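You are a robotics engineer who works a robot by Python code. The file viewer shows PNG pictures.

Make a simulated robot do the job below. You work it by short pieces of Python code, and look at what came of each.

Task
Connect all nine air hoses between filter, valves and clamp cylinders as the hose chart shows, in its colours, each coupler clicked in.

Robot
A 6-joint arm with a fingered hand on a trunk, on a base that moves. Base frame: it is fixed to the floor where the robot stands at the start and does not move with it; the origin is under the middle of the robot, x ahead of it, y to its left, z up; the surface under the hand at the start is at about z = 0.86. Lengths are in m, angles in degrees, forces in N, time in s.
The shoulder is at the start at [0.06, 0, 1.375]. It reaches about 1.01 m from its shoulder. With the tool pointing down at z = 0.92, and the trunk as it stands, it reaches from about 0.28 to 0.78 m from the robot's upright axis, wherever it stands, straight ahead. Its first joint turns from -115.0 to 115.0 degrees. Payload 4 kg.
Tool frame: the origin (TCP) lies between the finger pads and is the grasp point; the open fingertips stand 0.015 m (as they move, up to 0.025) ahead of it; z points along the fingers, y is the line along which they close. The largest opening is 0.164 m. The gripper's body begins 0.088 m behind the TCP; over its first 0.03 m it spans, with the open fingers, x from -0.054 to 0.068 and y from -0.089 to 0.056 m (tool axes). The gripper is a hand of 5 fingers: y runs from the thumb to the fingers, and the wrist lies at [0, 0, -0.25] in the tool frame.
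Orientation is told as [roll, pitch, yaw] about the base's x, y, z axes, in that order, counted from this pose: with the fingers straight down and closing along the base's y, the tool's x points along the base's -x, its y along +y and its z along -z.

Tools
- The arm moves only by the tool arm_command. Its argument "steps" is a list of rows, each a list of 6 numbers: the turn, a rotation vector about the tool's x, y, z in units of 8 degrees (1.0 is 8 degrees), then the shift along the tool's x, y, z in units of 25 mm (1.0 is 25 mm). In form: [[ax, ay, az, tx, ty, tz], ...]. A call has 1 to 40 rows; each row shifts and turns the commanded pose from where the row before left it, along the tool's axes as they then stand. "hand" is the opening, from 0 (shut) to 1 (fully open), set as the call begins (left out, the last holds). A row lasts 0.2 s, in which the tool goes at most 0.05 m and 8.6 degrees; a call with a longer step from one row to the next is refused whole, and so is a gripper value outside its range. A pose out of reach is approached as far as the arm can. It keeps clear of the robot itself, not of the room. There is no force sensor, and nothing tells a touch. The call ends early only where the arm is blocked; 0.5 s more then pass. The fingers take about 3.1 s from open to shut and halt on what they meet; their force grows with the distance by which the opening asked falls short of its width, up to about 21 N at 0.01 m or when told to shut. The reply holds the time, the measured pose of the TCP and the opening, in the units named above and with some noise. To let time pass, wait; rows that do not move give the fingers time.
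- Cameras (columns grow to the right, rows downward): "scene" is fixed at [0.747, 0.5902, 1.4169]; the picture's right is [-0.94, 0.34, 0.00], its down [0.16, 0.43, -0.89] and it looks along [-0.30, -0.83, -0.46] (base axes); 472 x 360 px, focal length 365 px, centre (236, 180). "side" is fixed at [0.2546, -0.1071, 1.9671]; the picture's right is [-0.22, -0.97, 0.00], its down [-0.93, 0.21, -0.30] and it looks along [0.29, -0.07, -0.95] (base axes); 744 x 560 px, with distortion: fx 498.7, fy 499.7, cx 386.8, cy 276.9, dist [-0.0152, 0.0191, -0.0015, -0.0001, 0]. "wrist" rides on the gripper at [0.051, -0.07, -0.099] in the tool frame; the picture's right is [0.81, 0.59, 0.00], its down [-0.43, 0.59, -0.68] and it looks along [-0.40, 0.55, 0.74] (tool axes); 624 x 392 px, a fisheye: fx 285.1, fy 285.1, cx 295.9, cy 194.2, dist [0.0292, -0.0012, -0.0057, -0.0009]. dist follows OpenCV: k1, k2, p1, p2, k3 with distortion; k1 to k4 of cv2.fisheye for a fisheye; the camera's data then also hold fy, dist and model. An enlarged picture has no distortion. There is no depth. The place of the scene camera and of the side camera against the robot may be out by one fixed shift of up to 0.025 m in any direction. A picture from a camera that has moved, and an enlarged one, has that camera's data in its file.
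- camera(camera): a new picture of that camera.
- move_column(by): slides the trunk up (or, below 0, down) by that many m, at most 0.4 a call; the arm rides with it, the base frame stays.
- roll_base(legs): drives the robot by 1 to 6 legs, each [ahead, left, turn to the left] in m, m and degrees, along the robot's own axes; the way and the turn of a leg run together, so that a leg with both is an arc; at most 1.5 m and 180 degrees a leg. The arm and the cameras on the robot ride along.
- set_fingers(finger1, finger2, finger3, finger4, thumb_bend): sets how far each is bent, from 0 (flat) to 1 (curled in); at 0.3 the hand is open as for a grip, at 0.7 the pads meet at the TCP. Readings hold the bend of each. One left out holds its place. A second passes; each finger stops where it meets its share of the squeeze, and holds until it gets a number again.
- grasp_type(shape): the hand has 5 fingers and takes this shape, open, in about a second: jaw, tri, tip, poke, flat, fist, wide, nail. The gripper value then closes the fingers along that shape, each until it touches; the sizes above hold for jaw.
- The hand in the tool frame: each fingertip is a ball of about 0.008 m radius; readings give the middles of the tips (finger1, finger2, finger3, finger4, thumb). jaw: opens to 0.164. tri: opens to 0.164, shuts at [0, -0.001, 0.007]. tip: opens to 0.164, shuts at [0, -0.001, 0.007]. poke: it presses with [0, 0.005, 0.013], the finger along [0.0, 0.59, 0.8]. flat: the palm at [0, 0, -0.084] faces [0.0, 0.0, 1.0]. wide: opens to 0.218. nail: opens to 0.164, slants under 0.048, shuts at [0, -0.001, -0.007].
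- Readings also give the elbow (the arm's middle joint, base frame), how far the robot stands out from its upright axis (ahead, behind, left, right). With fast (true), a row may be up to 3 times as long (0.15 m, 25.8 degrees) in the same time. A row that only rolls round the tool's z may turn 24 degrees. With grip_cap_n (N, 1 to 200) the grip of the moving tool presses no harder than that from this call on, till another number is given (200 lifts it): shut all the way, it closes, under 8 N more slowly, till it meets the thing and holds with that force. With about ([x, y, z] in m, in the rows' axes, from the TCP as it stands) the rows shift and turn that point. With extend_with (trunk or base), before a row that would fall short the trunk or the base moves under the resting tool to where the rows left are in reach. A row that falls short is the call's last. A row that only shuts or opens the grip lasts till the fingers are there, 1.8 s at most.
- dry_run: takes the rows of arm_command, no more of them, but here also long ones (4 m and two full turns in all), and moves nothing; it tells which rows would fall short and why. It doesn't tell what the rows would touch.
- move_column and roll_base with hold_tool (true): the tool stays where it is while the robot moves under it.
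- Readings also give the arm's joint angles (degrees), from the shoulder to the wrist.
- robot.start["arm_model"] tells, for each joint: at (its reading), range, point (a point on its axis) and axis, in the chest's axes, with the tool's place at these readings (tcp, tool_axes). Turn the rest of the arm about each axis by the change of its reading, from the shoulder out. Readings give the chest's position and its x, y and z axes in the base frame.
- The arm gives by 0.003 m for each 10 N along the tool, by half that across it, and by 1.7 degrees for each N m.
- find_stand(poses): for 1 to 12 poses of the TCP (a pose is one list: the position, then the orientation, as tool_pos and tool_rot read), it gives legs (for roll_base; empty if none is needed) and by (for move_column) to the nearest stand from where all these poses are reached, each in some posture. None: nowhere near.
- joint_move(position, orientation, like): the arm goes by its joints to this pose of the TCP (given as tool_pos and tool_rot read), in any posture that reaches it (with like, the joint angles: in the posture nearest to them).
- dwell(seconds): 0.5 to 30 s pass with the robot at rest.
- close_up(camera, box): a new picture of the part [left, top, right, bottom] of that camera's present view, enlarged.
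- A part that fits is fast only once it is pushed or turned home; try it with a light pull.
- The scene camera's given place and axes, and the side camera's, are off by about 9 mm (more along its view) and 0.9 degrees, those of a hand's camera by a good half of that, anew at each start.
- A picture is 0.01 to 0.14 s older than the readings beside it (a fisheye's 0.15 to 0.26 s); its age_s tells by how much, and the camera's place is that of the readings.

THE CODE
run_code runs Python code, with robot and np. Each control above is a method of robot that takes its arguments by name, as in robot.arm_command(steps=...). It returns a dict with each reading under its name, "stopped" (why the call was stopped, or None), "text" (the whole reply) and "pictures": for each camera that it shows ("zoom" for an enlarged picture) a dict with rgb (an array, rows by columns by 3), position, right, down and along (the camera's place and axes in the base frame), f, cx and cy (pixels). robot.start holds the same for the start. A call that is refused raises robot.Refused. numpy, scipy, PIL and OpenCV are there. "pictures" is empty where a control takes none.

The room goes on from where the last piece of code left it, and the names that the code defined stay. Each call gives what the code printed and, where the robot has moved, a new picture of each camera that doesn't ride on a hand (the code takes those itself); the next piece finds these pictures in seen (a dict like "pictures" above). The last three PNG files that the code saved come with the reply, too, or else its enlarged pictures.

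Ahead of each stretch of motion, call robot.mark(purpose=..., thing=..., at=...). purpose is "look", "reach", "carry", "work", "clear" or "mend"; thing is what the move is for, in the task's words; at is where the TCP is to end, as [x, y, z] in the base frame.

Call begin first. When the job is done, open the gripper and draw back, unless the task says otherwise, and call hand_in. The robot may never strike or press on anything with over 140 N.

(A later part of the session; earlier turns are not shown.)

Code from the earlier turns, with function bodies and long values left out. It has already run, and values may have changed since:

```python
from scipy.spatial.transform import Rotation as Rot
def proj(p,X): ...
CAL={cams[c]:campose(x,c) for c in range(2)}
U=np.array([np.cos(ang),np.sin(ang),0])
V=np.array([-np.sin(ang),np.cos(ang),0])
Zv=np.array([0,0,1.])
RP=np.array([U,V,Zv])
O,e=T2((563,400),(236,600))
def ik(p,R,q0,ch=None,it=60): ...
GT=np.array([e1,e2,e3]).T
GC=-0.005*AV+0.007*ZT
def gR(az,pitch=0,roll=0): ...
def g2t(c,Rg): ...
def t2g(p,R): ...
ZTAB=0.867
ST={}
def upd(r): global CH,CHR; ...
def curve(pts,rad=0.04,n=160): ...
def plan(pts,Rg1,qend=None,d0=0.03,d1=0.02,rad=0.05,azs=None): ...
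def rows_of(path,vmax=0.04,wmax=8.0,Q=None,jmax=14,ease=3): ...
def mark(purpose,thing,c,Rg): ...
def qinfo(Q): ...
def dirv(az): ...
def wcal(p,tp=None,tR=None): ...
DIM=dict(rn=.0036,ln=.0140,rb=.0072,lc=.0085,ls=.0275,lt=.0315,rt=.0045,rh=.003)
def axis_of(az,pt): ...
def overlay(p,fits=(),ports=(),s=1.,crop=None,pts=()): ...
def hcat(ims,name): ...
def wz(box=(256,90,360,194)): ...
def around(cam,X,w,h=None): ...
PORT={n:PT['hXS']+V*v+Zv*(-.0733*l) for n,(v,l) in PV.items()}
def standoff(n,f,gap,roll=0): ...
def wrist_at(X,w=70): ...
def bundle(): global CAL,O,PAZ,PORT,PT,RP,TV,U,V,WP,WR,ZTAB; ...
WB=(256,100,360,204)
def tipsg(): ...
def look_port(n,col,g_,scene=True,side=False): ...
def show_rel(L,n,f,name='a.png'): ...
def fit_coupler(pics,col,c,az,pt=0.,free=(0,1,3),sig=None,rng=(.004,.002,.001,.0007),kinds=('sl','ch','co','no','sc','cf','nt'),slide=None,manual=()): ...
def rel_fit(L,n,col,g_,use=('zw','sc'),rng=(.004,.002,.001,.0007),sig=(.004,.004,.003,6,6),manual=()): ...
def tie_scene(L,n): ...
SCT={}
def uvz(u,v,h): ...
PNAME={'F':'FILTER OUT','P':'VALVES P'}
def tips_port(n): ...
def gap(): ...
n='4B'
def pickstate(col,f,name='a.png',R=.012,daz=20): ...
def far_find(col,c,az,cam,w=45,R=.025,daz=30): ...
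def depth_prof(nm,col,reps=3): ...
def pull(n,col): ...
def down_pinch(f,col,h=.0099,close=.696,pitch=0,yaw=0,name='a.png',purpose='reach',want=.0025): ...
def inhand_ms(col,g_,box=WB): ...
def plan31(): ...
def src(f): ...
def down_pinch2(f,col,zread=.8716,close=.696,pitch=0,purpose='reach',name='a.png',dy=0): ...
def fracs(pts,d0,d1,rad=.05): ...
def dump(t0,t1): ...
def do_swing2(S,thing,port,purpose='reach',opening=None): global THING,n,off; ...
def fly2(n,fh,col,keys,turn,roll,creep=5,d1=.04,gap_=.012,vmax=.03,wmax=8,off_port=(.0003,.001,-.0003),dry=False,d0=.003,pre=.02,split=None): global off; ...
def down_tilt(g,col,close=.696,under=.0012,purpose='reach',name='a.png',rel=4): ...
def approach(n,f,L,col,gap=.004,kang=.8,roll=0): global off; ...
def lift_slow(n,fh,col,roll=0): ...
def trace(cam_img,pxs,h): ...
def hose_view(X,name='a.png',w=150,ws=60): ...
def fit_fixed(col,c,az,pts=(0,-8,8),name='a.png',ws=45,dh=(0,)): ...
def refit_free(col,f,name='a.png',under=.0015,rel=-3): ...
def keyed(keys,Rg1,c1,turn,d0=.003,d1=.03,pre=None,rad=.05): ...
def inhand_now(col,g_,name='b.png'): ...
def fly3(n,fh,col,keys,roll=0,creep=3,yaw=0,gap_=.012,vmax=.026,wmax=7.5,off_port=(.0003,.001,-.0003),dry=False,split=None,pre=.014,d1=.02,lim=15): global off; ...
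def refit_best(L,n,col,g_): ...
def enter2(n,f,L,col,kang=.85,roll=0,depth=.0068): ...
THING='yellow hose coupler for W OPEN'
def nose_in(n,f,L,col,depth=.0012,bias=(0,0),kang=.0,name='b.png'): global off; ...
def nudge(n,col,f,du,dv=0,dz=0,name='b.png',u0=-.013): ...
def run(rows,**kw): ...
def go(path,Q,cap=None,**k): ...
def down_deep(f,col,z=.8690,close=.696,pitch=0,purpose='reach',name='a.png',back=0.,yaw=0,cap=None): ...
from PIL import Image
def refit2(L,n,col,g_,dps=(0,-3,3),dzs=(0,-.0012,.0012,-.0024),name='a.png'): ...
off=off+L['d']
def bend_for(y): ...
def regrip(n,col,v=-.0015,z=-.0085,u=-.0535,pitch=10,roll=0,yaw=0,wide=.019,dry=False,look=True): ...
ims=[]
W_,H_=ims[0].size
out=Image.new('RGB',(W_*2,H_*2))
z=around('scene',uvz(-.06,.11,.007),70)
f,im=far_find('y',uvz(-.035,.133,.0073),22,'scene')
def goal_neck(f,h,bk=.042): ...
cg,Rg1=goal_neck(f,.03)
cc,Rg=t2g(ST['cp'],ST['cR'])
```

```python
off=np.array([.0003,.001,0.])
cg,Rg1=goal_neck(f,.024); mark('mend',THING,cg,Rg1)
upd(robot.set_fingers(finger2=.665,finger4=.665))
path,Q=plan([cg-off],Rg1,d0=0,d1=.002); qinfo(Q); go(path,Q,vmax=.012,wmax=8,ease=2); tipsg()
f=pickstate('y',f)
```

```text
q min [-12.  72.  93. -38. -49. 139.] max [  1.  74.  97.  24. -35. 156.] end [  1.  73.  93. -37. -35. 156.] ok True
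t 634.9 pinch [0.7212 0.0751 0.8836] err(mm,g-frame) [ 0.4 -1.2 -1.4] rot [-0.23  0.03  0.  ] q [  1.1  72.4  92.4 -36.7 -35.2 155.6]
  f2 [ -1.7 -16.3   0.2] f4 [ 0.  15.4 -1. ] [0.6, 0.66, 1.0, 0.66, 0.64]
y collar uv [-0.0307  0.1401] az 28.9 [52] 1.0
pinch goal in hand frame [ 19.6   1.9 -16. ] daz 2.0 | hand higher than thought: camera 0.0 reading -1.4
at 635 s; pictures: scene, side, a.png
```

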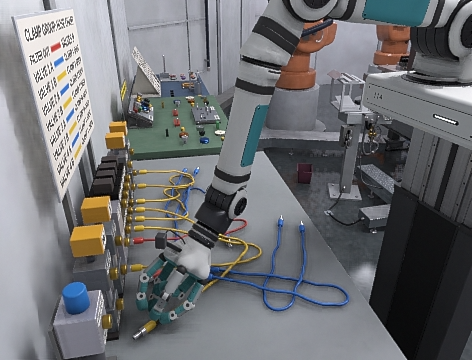

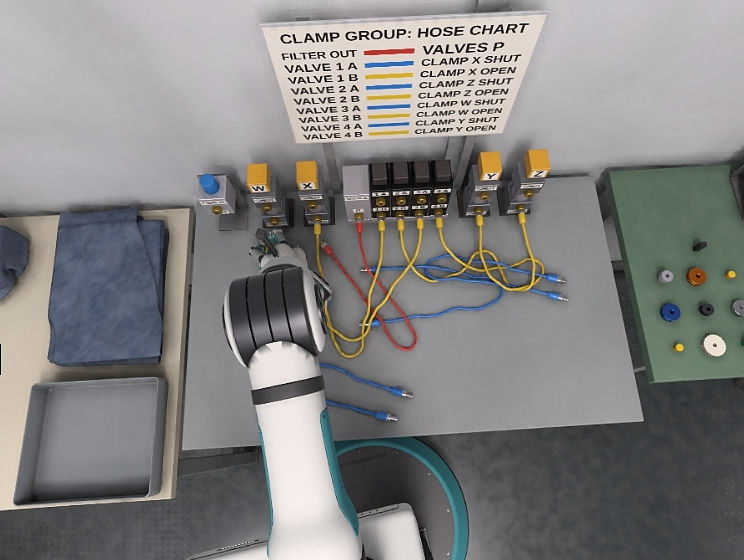

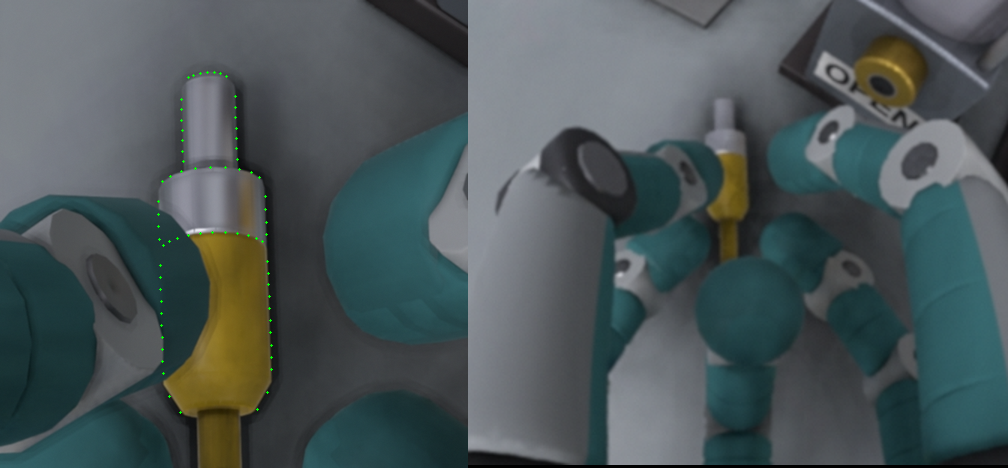

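```python
WBN=(250,72,366,188); NB=.0415
def neck_fit(col,g_,name='b.png',das=(0,-7,7,-14,14),dps=(0,-8,8),w=55,sct=None,quiet=False):
    """coupler held by the neck: joint fit in the hand camera and the scene camera"""
    cc,Rg=t2g(ST['cp']+off,ST['cR']); zw=wcal(wz(WBN),ST['cp']+off,ST['cR']); sc=around('scene',cc+Rg@np.array([.025,0,-.005]),w*.75/np.linalg.norm(cc-CAL['scene'][0]))
    if sct is not None: sc['position']=sc['position']+sct
    t=(ST['tips']-GC)@GT; m=(t[1]+t[3])/2; best=None
    for dp in dps:
        for da in das:
            a=axis_of(g_['az']+da,g_['pt']+dp); a0=axis_of(g_['az'],g_['pt']); c=g_['c']+(a-a0)*.038; ax=Rg@a
            try: f=fit_coupler([zw,sc],col,cc+Rg@c,np.degrees(np.arctan2(ax[1],ax[0])),np.degrees(np.arcsin(ax[2])),free=(0,1,2,3,4),sig=(.003,.003,.003,5,5),slide=.002,rng=(.003,.0015,.001,.0007))
            except Exception: continue
            s=(f['n'][0]+1.5*f['n'][1])*f['inl']
            if best is None or s>best[0]: best=(s,f)
            if s>105: break
        if best and best[0]>105: break
    f=best[1]; a=Rg.T@axis_of(f['az'],f['pt']); g=dict(c=Rg.T@(f['c']-cc),az=np.degrees(np.arctan2(a[1],a[0])),pt=np.degrees(np.arcsin(a[2])),n=f['n'],w=f)
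    rear=g['c']-a*DIM['lt']; print('in hand: collar',np.round(g['c']*1000,1),'yaw %.1f pitch %.1f'%(g['az'],g['pt']),'| world pitch %.1f'%f['pt'],'| rear from tips',np.round((rear-m)*1000,1),f['n'],round(f['inl'],2),'gap %.1f'%gap())
    hcat([overlay(zw,[f],s=.9),overlay(sc,[f],s=1.5)],name); return g
def down_neck(f,col,z=.8688,close=.712,pitch=0,yaw=0,purpose='reach',bk=NB,name='a.png'):
    cg,Rg1=goal_neck(f,.008,bk); Rg1=Rg1@gR(yaw,pitch); mark(purpose,THING,cg,Rg1); t0=(ST['tips']-GC)@GT
    cr,_=t2g(ST['p'],ST['R']); cc,_=t2g(ST['cp'],ST['cR']); goal=cg-off; goal[2]=z-np.clip((cr-cc)[2]*.4,-.0008,.0005)
    path,Q=plan(([goal+Zv*.011] if cc[2]-goal[2]>.014 else [])+[goal],Rg1,d0=0,d1=.009,rad=.004); go(path,Q,vmax=.007,wmax=4)
    t1=(ST['tips']-GC)@GT; print('  tips pushed up by',np.round((t1-t0)[[1,3],2]*1000,1)); tipsg()
    upd(robot.set_fingers(finger2=close,finger4=close)); tipsg(); a=Rg1.T@dirv(f['az'])
    return neck_fit(col,dict(c=a*bk-Zv*.001,az=np.degrees(np.arctan2(a[1],a[0])),pt=np.degrees(np.arcsin(a[2]))),name)
fh=down_neck(f,'y',purpose='mend')
```

```text
t 636.3 pinch [0.7213 0.0767 0.8687] err(mm,g-frame) [ 2.  -1.1 -0.7] rot [-0.03 -0.17 -0.18] q [  1.8  75.   89.9 -40.3 -36.  157. ]
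  tips pushed up by [0.6 1.8]
  f2 [ -0.6 -15.7   0.8] f4 [ 0.  15.6  0.8] [0.6, 0.66, 1.0, 0.66, 0.64]
  f2 [ 0.6 -8.   1.9] f4 [ 1.3 11.   1.8] [0.6, 0.7, 1.0, 0.68, 0.64]
in hand: collar [42.6  0.2 -1.2] yaw -1.6 pitch 0.8 | world pitch 0.8 | rear from tips [ 9.3 -0.4 -3.5] [52, 45] 0.9 gap 19.0
at 638 s; pictures: scene, side, a.png
```

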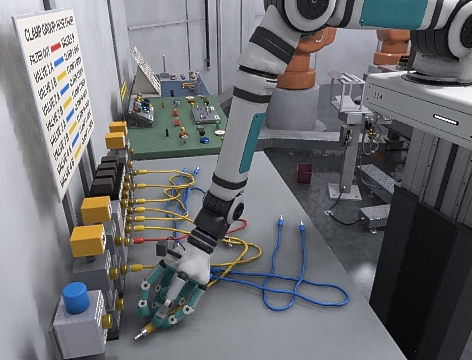

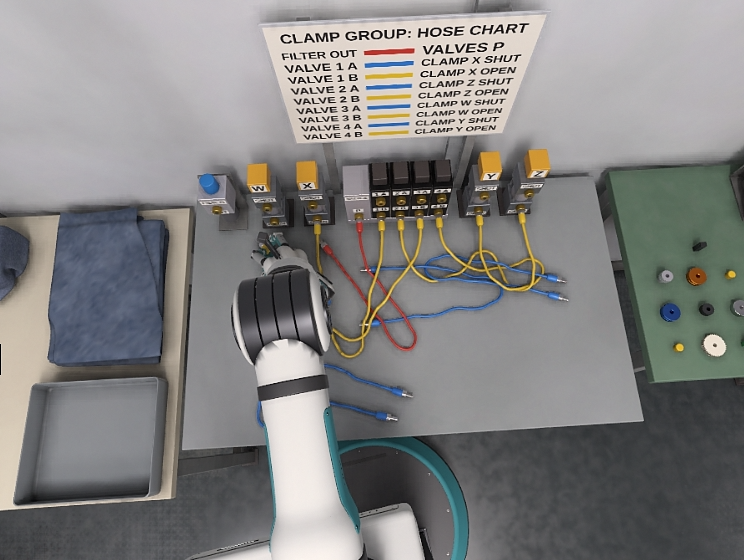

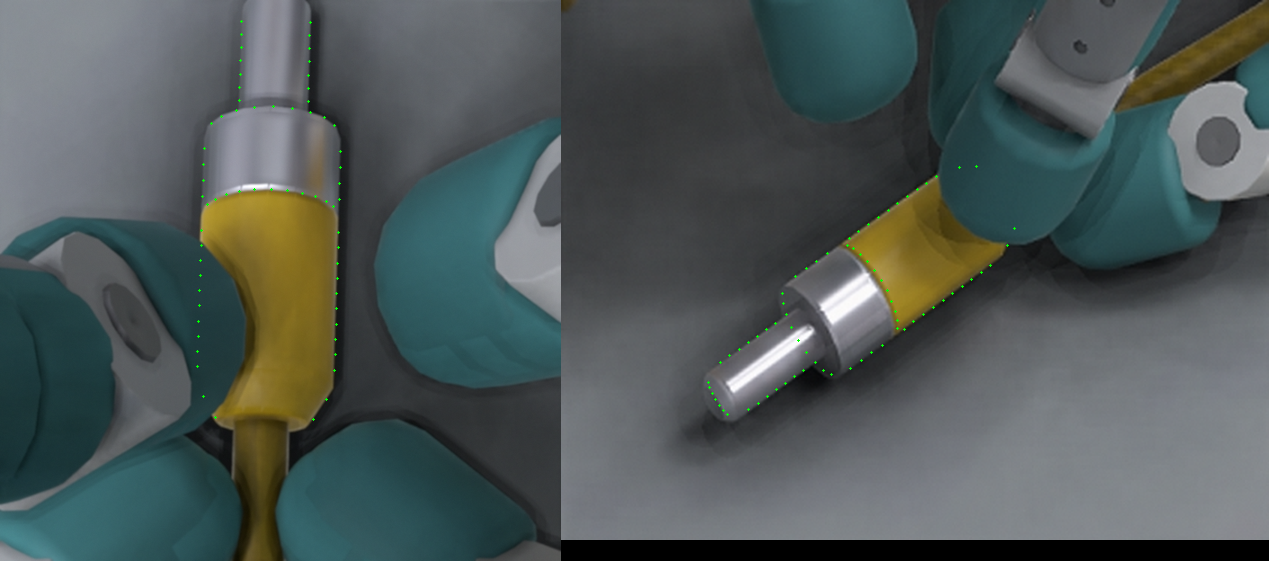

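```python
p,R=ST['cp'],ST['cR']; robot.mark(purpose='carry',thing=THING,at=[float(x) for x in g2t(PORT[n]-U*.065,gR(PAZ))[0]])
run(rows_of([(p,R),(p+Zv*.03,R)],vmax=.007,ease=2)); tipsg()
fh=neck_fit('y',fh,dps=(0,-8,-16,-24,8))
```

```text
t 639.1 pinch [0.721  0.0755 0.8991] err(mm,g-frame) [ 1.1 -2.  -0.3] rot [-0.03 -0.17 -0.18] q [  1.7  70.4  93.7 -41.  -35.3 157.9]
  f2 [ 0.6 -8.   1.9] f4 [ 1.3 11.   1.8] [0.6, 0.7, 1.0, 0.68, 0.64]
in hand: collar [43.2  0.3 -1.4] yaw -0.6 pitch 2.3 | world pitch 2.3 | rear from tips [ 9.9 -0.8 -4.5] [33, 47] 0.93 gap 19.0
at 639 s; pictures: scene, side, b.png
```

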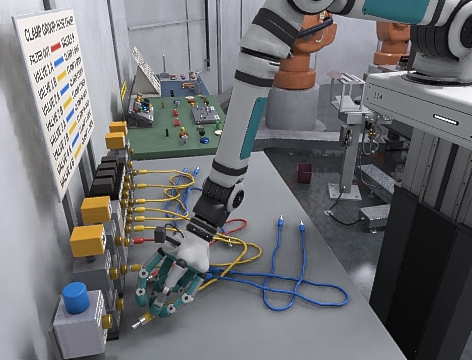

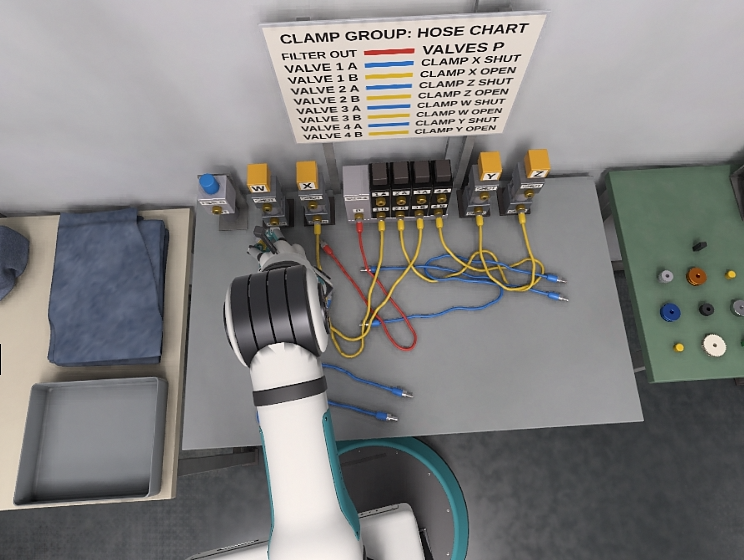

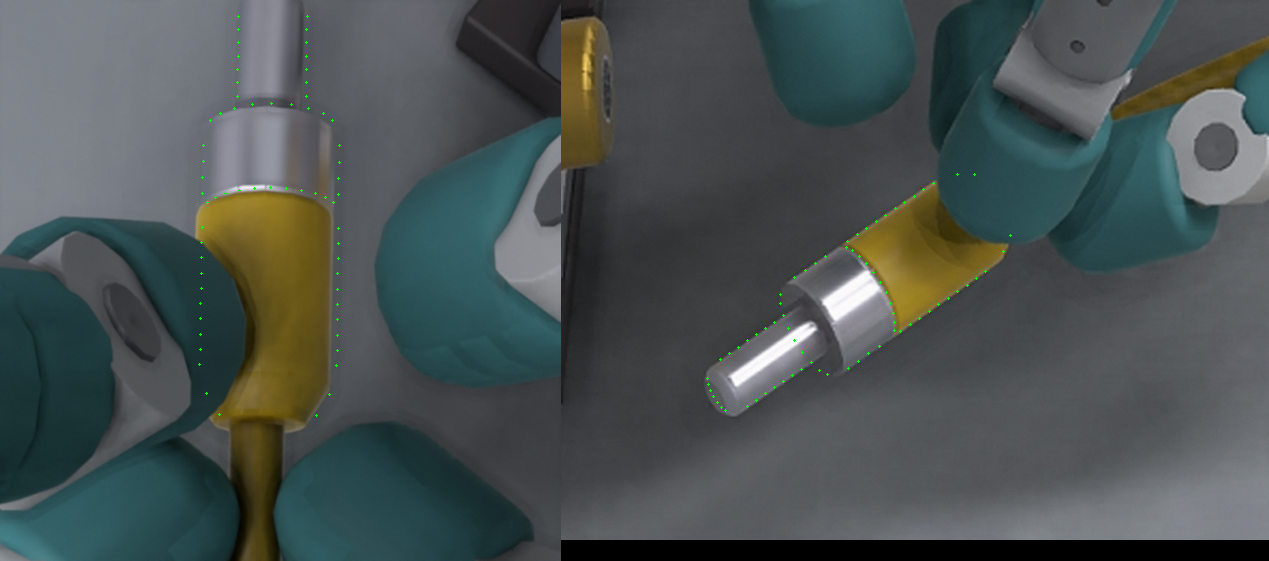

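```python
def look_portN(n,col,g_):
    X=PORT[n]-U*.022; z=wrist_at(X,130); sc=around('scene',PORT[n]-U*.024,min(70,365*.105/np.linalg.norm(PORT[n]-CAL['scene'][0])))
    return dict(z=z,sc=sc)
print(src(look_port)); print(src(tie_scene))
g_=dict(fh); g_['c']=fh['c']+np.array([0,.0025,.001]); g_['az']=fh['az']+3; g_['pt']=fh['pt']+2
off_=np.array([0,0,-.0005]); c1,Rg1=standoff(n,g_,.010,0); cc,Rg=t2g(ST['cp'],ST['cR'])
path,Q=plan([(cc+c1-off_)/2-U*.006,c1-off_],Rg1,d0=0,d1=.001,rad=.01); qinfo(Q); mark('carry',THING,c1,Rg1)
go(path,Q,vmax=.012,wmax=5,ease=2); off=off_; tipsg()
fh=neck_fit('y',g_,dps=(0,-5,5),sct=SCT['WO'])
```

```text
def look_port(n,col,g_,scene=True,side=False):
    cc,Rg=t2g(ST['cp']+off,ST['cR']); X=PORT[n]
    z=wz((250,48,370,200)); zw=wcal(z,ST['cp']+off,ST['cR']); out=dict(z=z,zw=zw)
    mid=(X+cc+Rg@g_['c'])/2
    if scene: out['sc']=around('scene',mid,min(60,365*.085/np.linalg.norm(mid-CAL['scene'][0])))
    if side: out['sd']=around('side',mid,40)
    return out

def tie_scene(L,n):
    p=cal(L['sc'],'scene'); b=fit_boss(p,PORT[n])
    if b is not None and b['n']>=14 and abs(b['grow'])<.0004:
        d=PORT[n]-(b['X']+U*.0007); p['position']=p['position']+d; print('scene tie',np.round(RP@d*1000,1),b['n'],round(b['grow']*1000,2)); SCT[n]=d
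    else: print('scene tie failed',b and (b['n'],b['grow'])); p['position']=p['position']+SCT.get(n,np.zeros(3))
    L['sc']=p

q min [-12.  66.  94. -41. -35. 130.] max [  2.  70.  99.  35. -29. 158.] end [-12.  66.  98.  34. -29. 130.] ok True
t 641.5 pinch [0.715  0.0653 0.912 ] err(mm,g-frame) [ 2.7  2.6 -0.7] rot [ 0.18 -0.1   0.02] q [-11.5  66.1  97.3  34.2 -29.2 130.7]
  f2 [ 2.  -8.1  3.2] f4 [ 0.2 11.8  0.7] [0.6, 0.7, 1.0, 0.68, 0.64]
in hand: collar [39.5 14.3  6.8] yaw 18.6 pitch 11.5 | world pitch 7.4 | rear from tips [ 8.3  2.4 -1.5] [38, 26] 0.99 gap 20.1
at 642 s; pictures: scene, side, b.png
```

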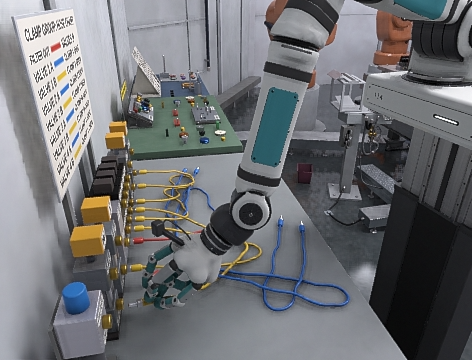

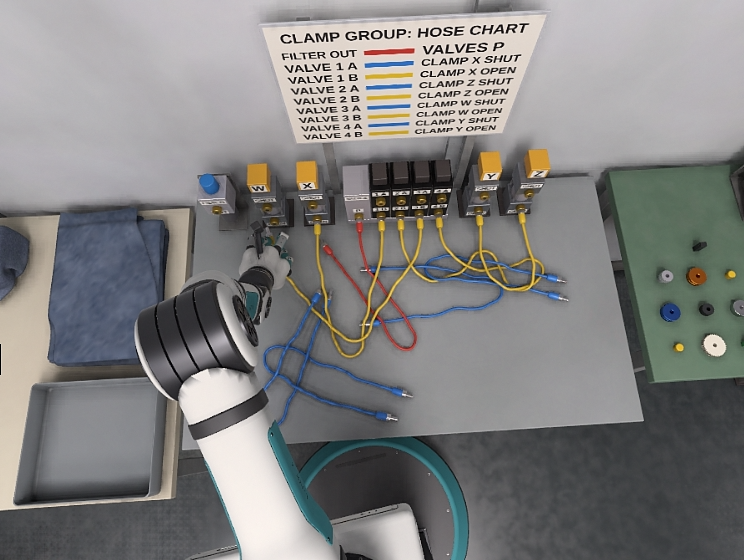

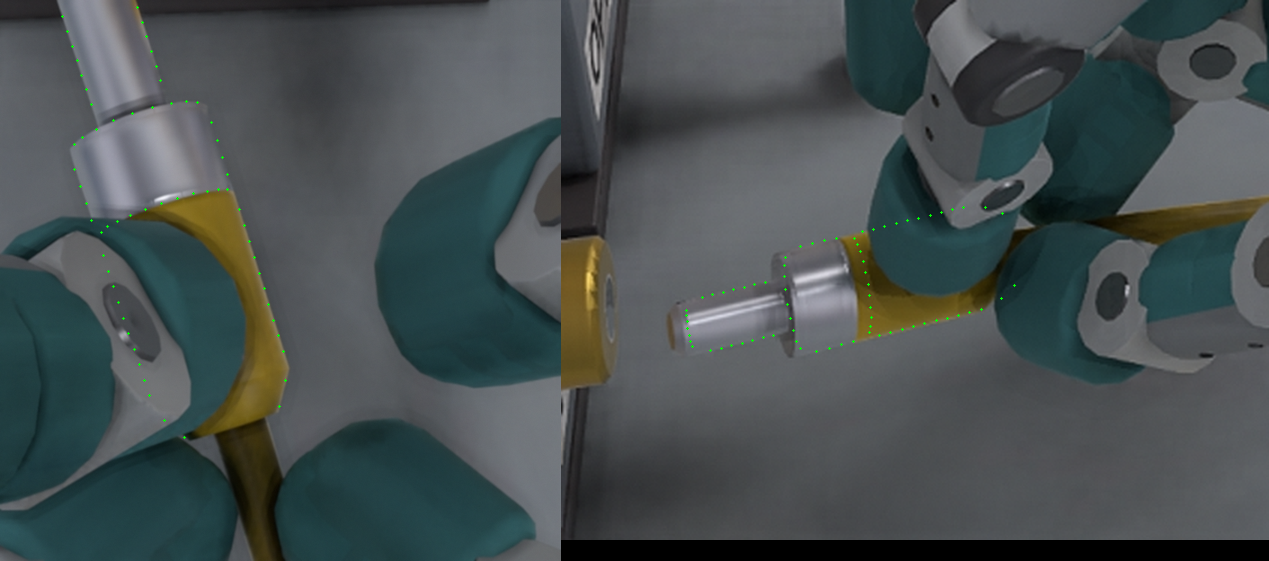

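```python
def measN(n,col,g_,das=(0,),dps=(0,-3,3),dzs=(0,-.0015,.0015),name='a.png',tie=True,rng=(.002,.001,.0007)):
    import io,contextlib
    cc,Rg=t2g(ST['cp']+off,ST['cR']); X=(PORT[n]+cc+Rg@g_['c'])/2-U*.008
    L=dict(z=wrist_at(X,125)); L['sc']=around('scene',X-U*.004,min(65,365*.095/np.linalg.norm(X-CAL['scene'][0])))
    if tie or n not in SCT: tie_scene(L,n)
    else: L['sc']['position']=L['sc']['position']+SCT[n]
    best=None; a0=axis_of(g_['az'],g_['pt'])
    for da in das:
      for dp in dps:
        for dz in dzs:
            g2=dict(az=g_['az']+da,pt=g_['pt']+dp); g2['c']=g_['c']+(axis_of(g2['az'],g2['pt'])-a0)*.03+Zv*dz; buf=io.StringIO()
            try:
                with contextlib.redirect_stdout(buf): f=rel_fit(L,n,col,g2,rng=rng,sig=(.003,.003,.003,4,4))
            except Exception: continue
            s=(f['n'][0]+1.5*f['n'][1])*f['inl']
            if best is None or s>best[0]: best=(s,f,buf.getvalue())
    print(best[2],end=''); print('gap %.1f'%gap()); show_rel(L,n,best[1],name); return best[1],L
f,L=measN(n,'y',fh,tie=False)
```

```text
cam shift [ 1.2 -0.2  0.7] slide 3.7 | tip u,v,z [-11.7  15.6   9. ] yaw 15.9 pitch 7.9 sd [0.06 0.04 0.07 0.2  0.43 0.97] [48, 35] 0.99 | in hand [40.2 14.4  5.7] 18.4 12.0
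gap 20.1
at 642 s; pictures: a.png
```

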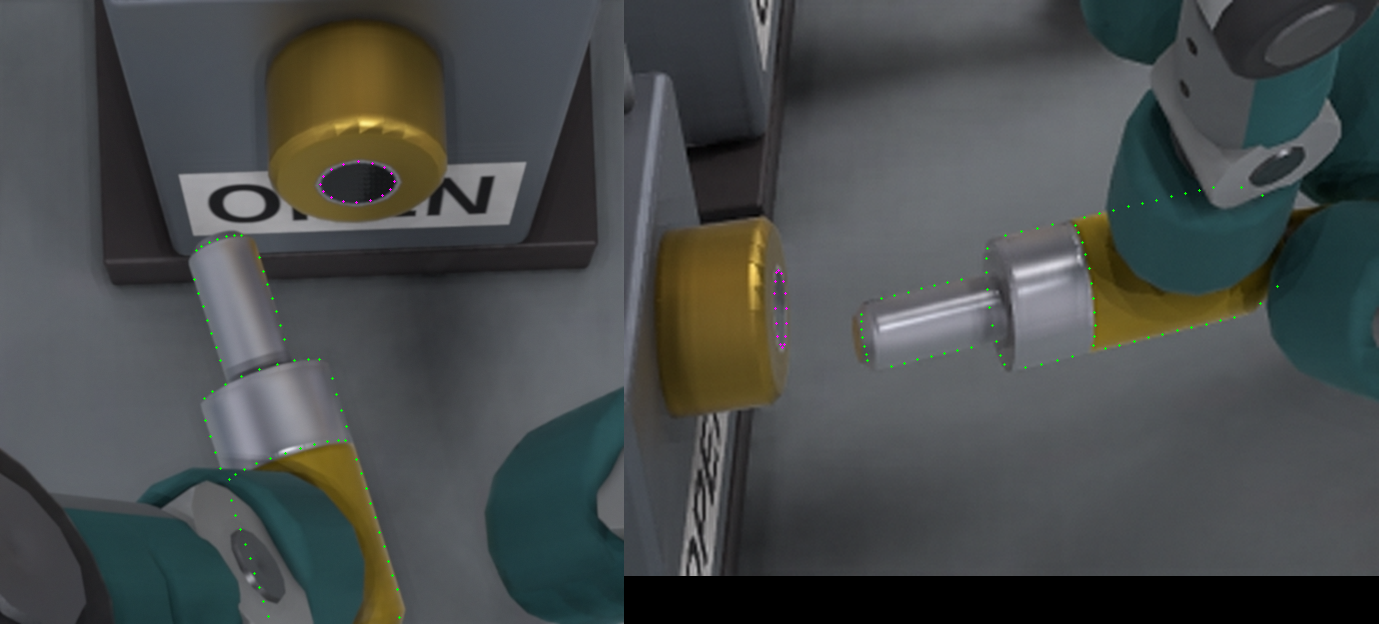

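```python
def aim_pose(n,f,L,gap,dyaw=0,dpitch=0,bias=(0,0)):
    cc,Rg=t2g(ST['cp'],ST['cR']); ax=axis_of(f['az'],f['pt']); tip=f['c']+ax*DIM['ln']; tipc=tip-L['d']-off
    dR=Rot.from_rotvec(Zv*np.radians(dyaw)).as_matrix()@Rot.from_rotvec(-V*np.radians(dpitch)).as_matrix()
    goal=tipc+(PORT[n]-U*gap+V*bias[0]+Zv*bias[1]-tip); return goal+dR@(cc-tipc),dR@Rg
def aimN(n,f,L,col,gap=.005,dyaw=0,dpitch=0,bias=(0,0),vmax=.007,**k):
    global off
    c1,Rg1=aim_pose(n,f,L,gap,dyaw,dpitch,bias); cc,_=t2g(ST['cp'],ST['cR'])
    path,Q=plan([c1-U*min(.003,max(0,(c1-cc)@U*.5)),c1],Rg1,d0=0,d1=.001,rad=.003); qinfo(Q)
    mark('work',THING+', into '+PNAME[n],c1+U*.025,Rg1); go(path,Q,vmax=vmax,wmax=3.5,ease=1); tipsg()
    off=off+L['d']; L['d']=np.zeros(3)
    return measN(n,col,f['g'],tie=False,**k)
f,L=aimN(n,f,L,'y',gap=.006,dyaw=-9,dpitch=-2,bias=(-.002,-.001),das=(0,4))
```

```text
q min [-13.  66.  93.  34. -29. 121.] max [-11.  68.  97.  53. -28. 131.] end [-13.  68.  93.  53. -28. 121.] ok True
t 643.1 pinch [0.7148 0.0548 0.9045] err(mm,g-frame) [ 0.7  0.8 -0.2] rot [0.05 0.18 0.09] q [-12.8  67.6  93.2  53.5 -27.5 120.4]
  f2 [ 2.  -8.1  3.2] f4 [ 0.2 11.8  0.7] [0.6, 0.7, 1.0, 0.68, 0.64]
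cam shift [-0.6 -0.2 -0.3] slide 4.1 | tip u,v,z [-6.6 -1.1 -2.5] yaw 7.9 pitch 4.7 sd [0.04 0.04 0.08 0.18 0.28 0.79] [48, 40] 0.99 | in hand [40.1 15.2  4.9] 19.5 10.7
gap 20.1
at 643 s; pictures: scene, side, a.png
```

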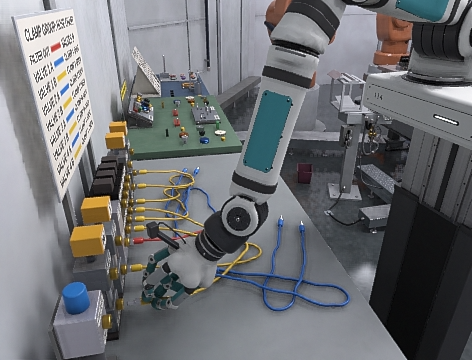

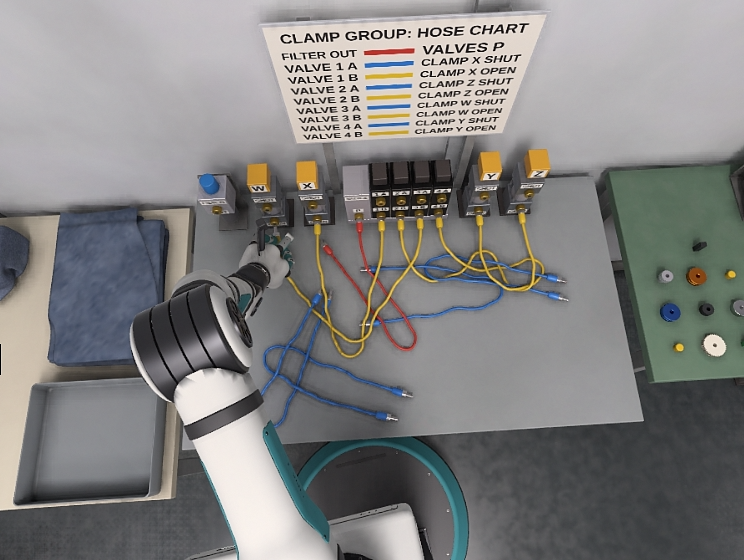

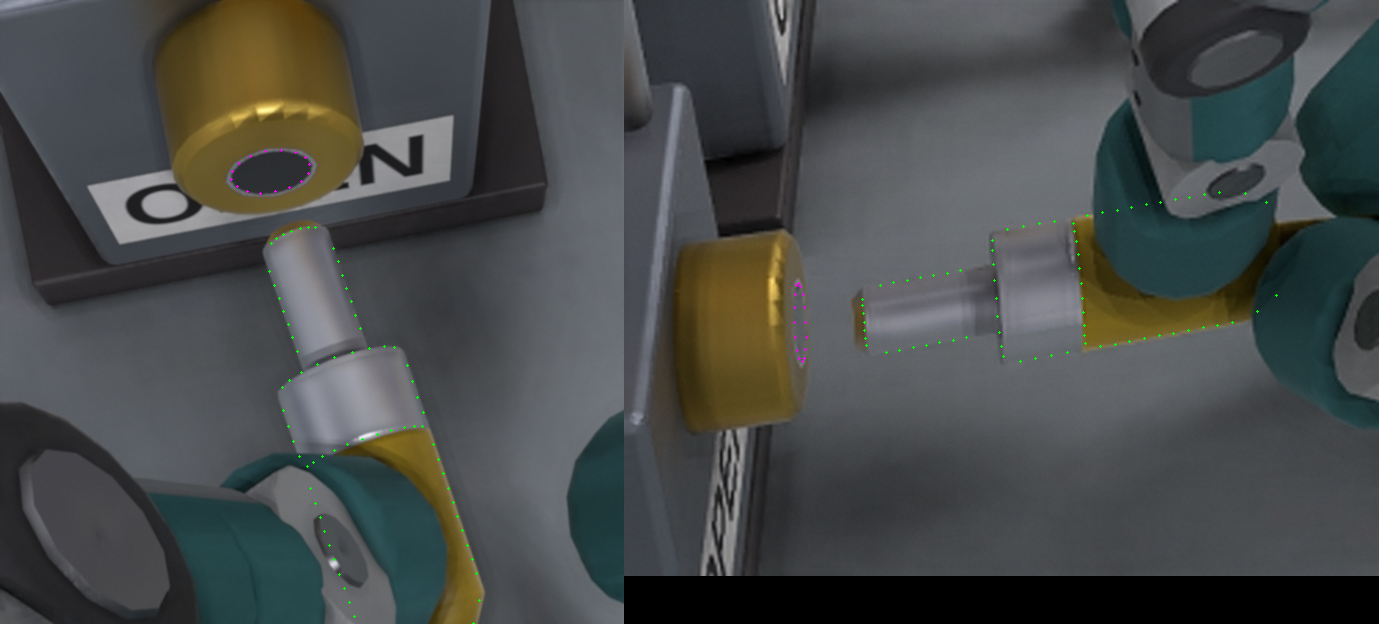

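```python
f,L=aimN(n,f,L,'y',gap=.0018,dyaw=-1.5,dpitch=0,bias=(-.0003,-.0003),vmax=.003)
```

```text
q min [-13.  68.  92.  53. -28. 118.] max [-13.  68.  94.  57. -28. 121.] end [-13.  68.  92.  57. -28. 118.] ok True
t 644.0 pinch [0.7202 0.0561 0.9079] err(mm,g-frame) [1.1 0.9 1.1] rot [-0.16  0.17  0.02] q [-13.2  67.7  92.   57.7 -27.3 117.3]
  f2 [ 0.1 -9.   2.2] f4 [ 0.2 11.8  0.7] [0.6, 0.7, 1.0, 0.68, 0.64]
cam shift [ 0.1 -0.6  0. ] slide 4.4 | tip u,v,z [-2.3  2.9 -1.8] yaw 9.8 pitch 2.4 sd [0.04 0.08 0.09 0.3  0.32 0.77] [34, 39] 1.0 | in hand [39.  18.   3.9] 22.9 8.3
gap 20.8
at 644 s; pictures: scene, side, a.png
```

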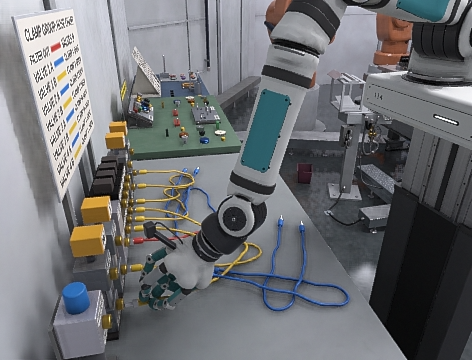

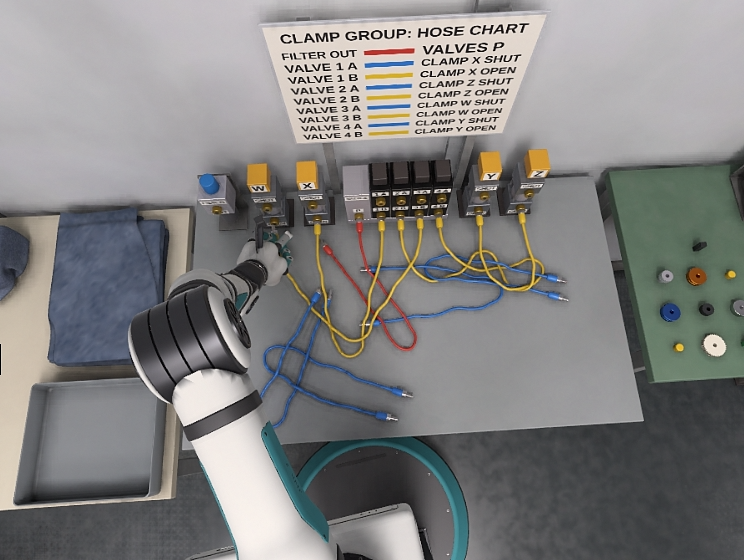

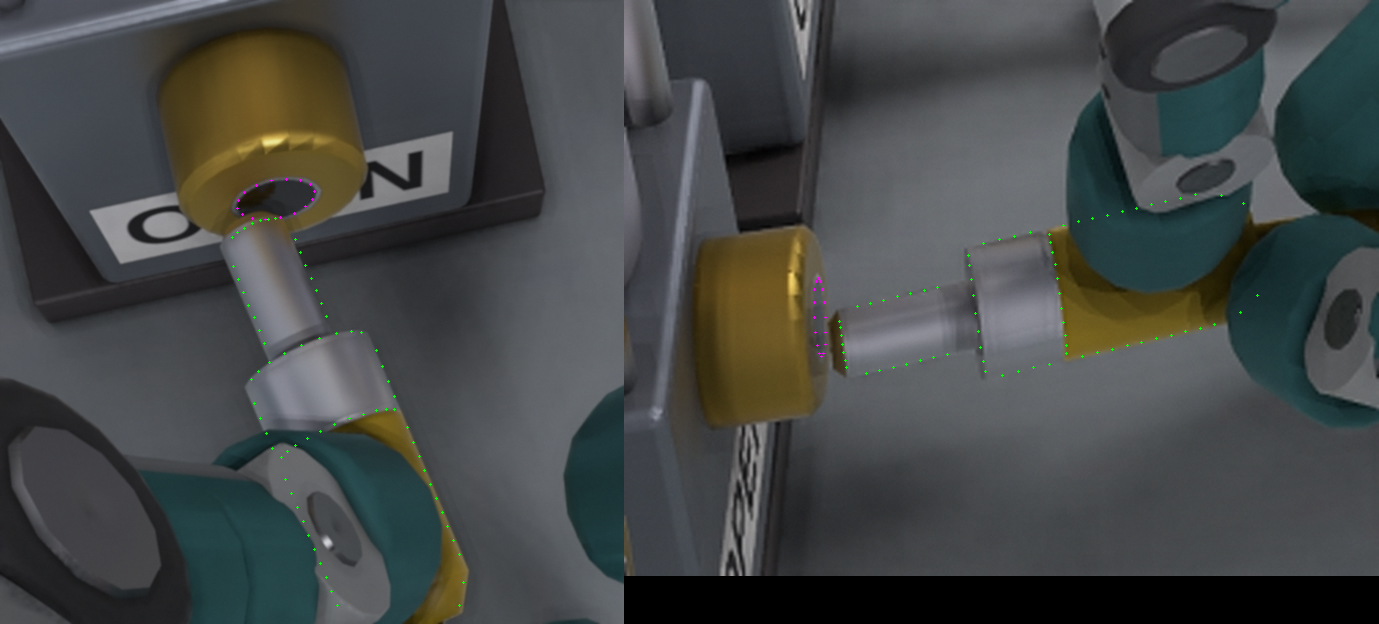

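```python
def stepN(n,col,f,L,moves,per=.002,**k):
    """moves: list of (du,dv,dz) in port axes, one after the other"""
    global off
    R=ST['cR']; rows=[]
    for m in moves:
        d=RP.T@np.array(m); k_=max(1,int(np.ceil(np.linalg.norm(d)/per-.2))); rows+=[[0.,0.,0.]+[float(x) for x in R.T@(d/k_)/.025]]*k_
    run(rows); tipsg(); off=off+L['d']; L['d']=np.zeros(3); tips_port(n)
    return measN(n,col,f['g'],tie=False,**k)
f,L=stepN(n,'y',f,L,[(0,-.0029,.0016),(.0018,0,.0002),(.0035,.0003,0)],das=(0,3,-3),dps=(0,-3))
```

```text
t 645.9 pinch [0.7243 0.0516 0.908 ] err(mm,g-frame) [ 1.  -0.3 -0.6] rot [-0.22  0.25  0.18] q [-12.7  67.7  91.5  58.  -26.9 116.4]
  f2 [ 0.1 -9.   2.2] f4 [ 0.2 11.8  0.7] [0.6, 0.7, 1.0, 0.68, 0.64]
   tips mid (reading) [-53.3  -9.2   0.7] f2 [-55.6 -19.4   1.5] f4 [-51.1   0.9  -0.2]
cam shift [-0.6  0.1 -0.3] slide 2.5 | tip u,v,z [2.2 0.2 0.3] yaw 9.9 pitch 3.0 sd [0.04 0.04 0.07 0.17 0.27 0.78] [44, 38] 0.98 | in hand [38.9 17.7  4.2] 23.0 8.9
gap 20.8
at 646 s; pictures: scene, side, a.png
```

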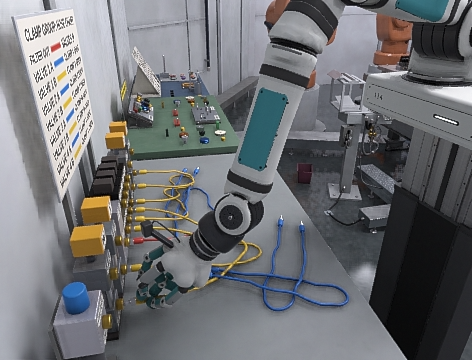

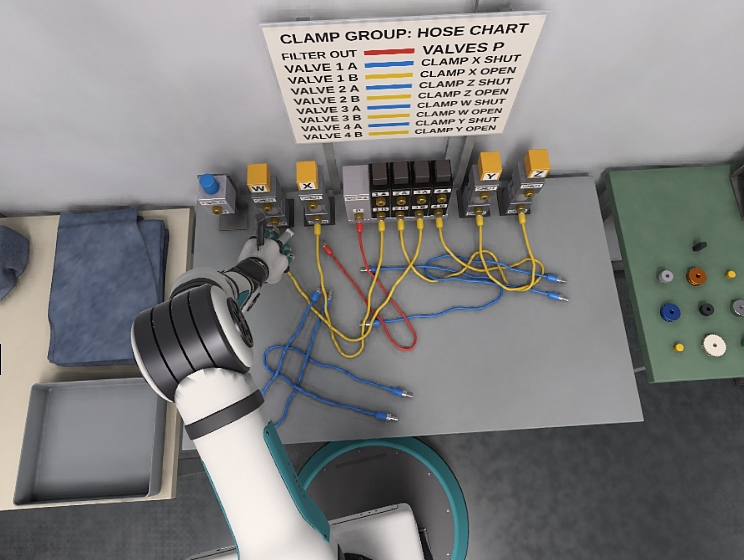

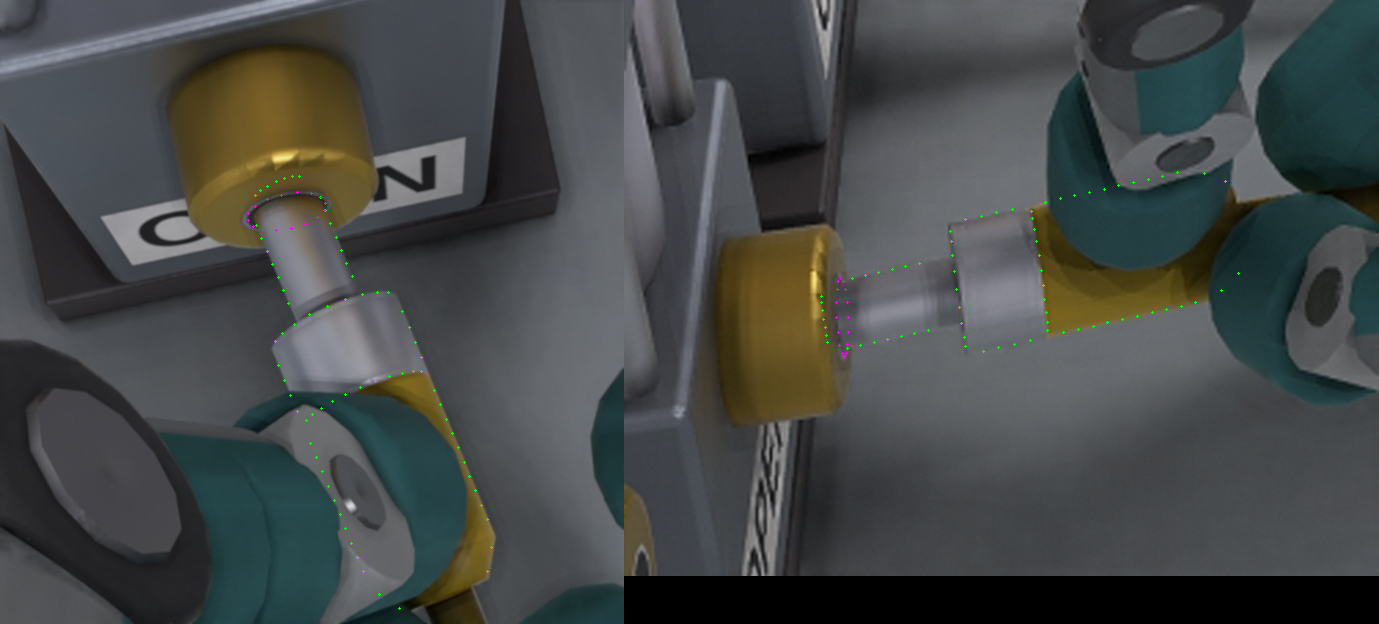

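```python
def tips_mid(): 
    t=(ST['tips']-GC)@GT; return (t[1]+t[3])/2
def tips_pose(n,pts,yaw,pitch,roll=0,vmax=.003,wmax=4,tc=None,ease=1):
    tc=tips_mid() if tc is None else tc
    Rg1=gR(PAZ,0,roll)@gR(yaw,pitch); cc,Rg=t2g(ST['cp'],ST['cR']); P0=cc+Rg@tc
    C,s=curve([P0]+[PORT[n]+RP.T@np.array(p)-off for p in pts],.003); rv=Rot.from_matrix(Rg1@Rg.T).as_rotvec(); out=[];Q=[];q=ST['q'].copy()
    for c,t in zip(C,s/s[-1]):
        R_=Rot.from_rotvec(rv*t).as_matrix()@Rg; p,R=g2t(c-R_@tc,R_); q,e=ik(p,R,q); out.append((p,R)); Q.append(q)
    Q=np.array(Q); go(out,Q,vmax=vmax,wmax=wmax,ease=ease); tipsg(); return tips_port(n)
cc,Rg=t2g(ST['cp']+off,ST['cR']); now=RP@(cc+Rg@tips_mid()-PORT[n]); print('tips now',now*1000,'coupler rear',RP@(f['c']-axis_of(f['az'],f['pt'])*DIM['lt']-PORT[n])*1000)
tc0=tips_mid().copy(); wc=f['c'].copy()
m=tips_pose(n,[(now[0]+.0016,now[1]*.5,now[2]+.0008),(now[0]+.0026,0,now[2]+.0015)],0,4,tc=tc0,vmax=.002,wmax=3)
cc,Rg=t2g(ST['cp']+off,ST['cR']); a=Rg.T@U
f,L=measN(n,'y',dict(c=Rg.T@(PORT[n]-U*.0115-cc),az=np.degrees(np.arctan2(a[1],a[0])),pt=np.degrees(np.arcsin(a[2]))+1),tie=False,dps=(0,3))
```

```text
tips now [-53.4094  -9.7213   1.321 ] coupler rear [-44.4311  -7.8926  -2.1545]
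t 649.1 pinch [0.7282 0.062  0.9098] err(mm,g-frame) [-0.3  0.7 -0.4] rot [-0.09  0.16 -0.16] q [-11.3  69.9  96.2  26.5 -39.2 136.2]
  f2 [ 0.7 -6.   3.3] f4 [0.8 9.7 1.5] [0.6, 0.71, 1.0, 0.69, 0.64]
   tips mid (reading) [-51.2   2.1   3.6] f2 [-51.3  -5.7   4.5] f4 [-51.1  10.    2.6]
cam shift [-0.5 -0.7 -0.3] slide 7.3 | tip u,v,z [2.7 0.1 2. ] yaw 1.4 pitch -3.2 sd [0.17 0.21 0.29 1.38 0.91 2.62] [16, 8] 0.87 | in hand [39.2  1.9 -1. ] 1.4 -7.2
gap 15.8
at 649 s; pictures: scene, side, a.png
```

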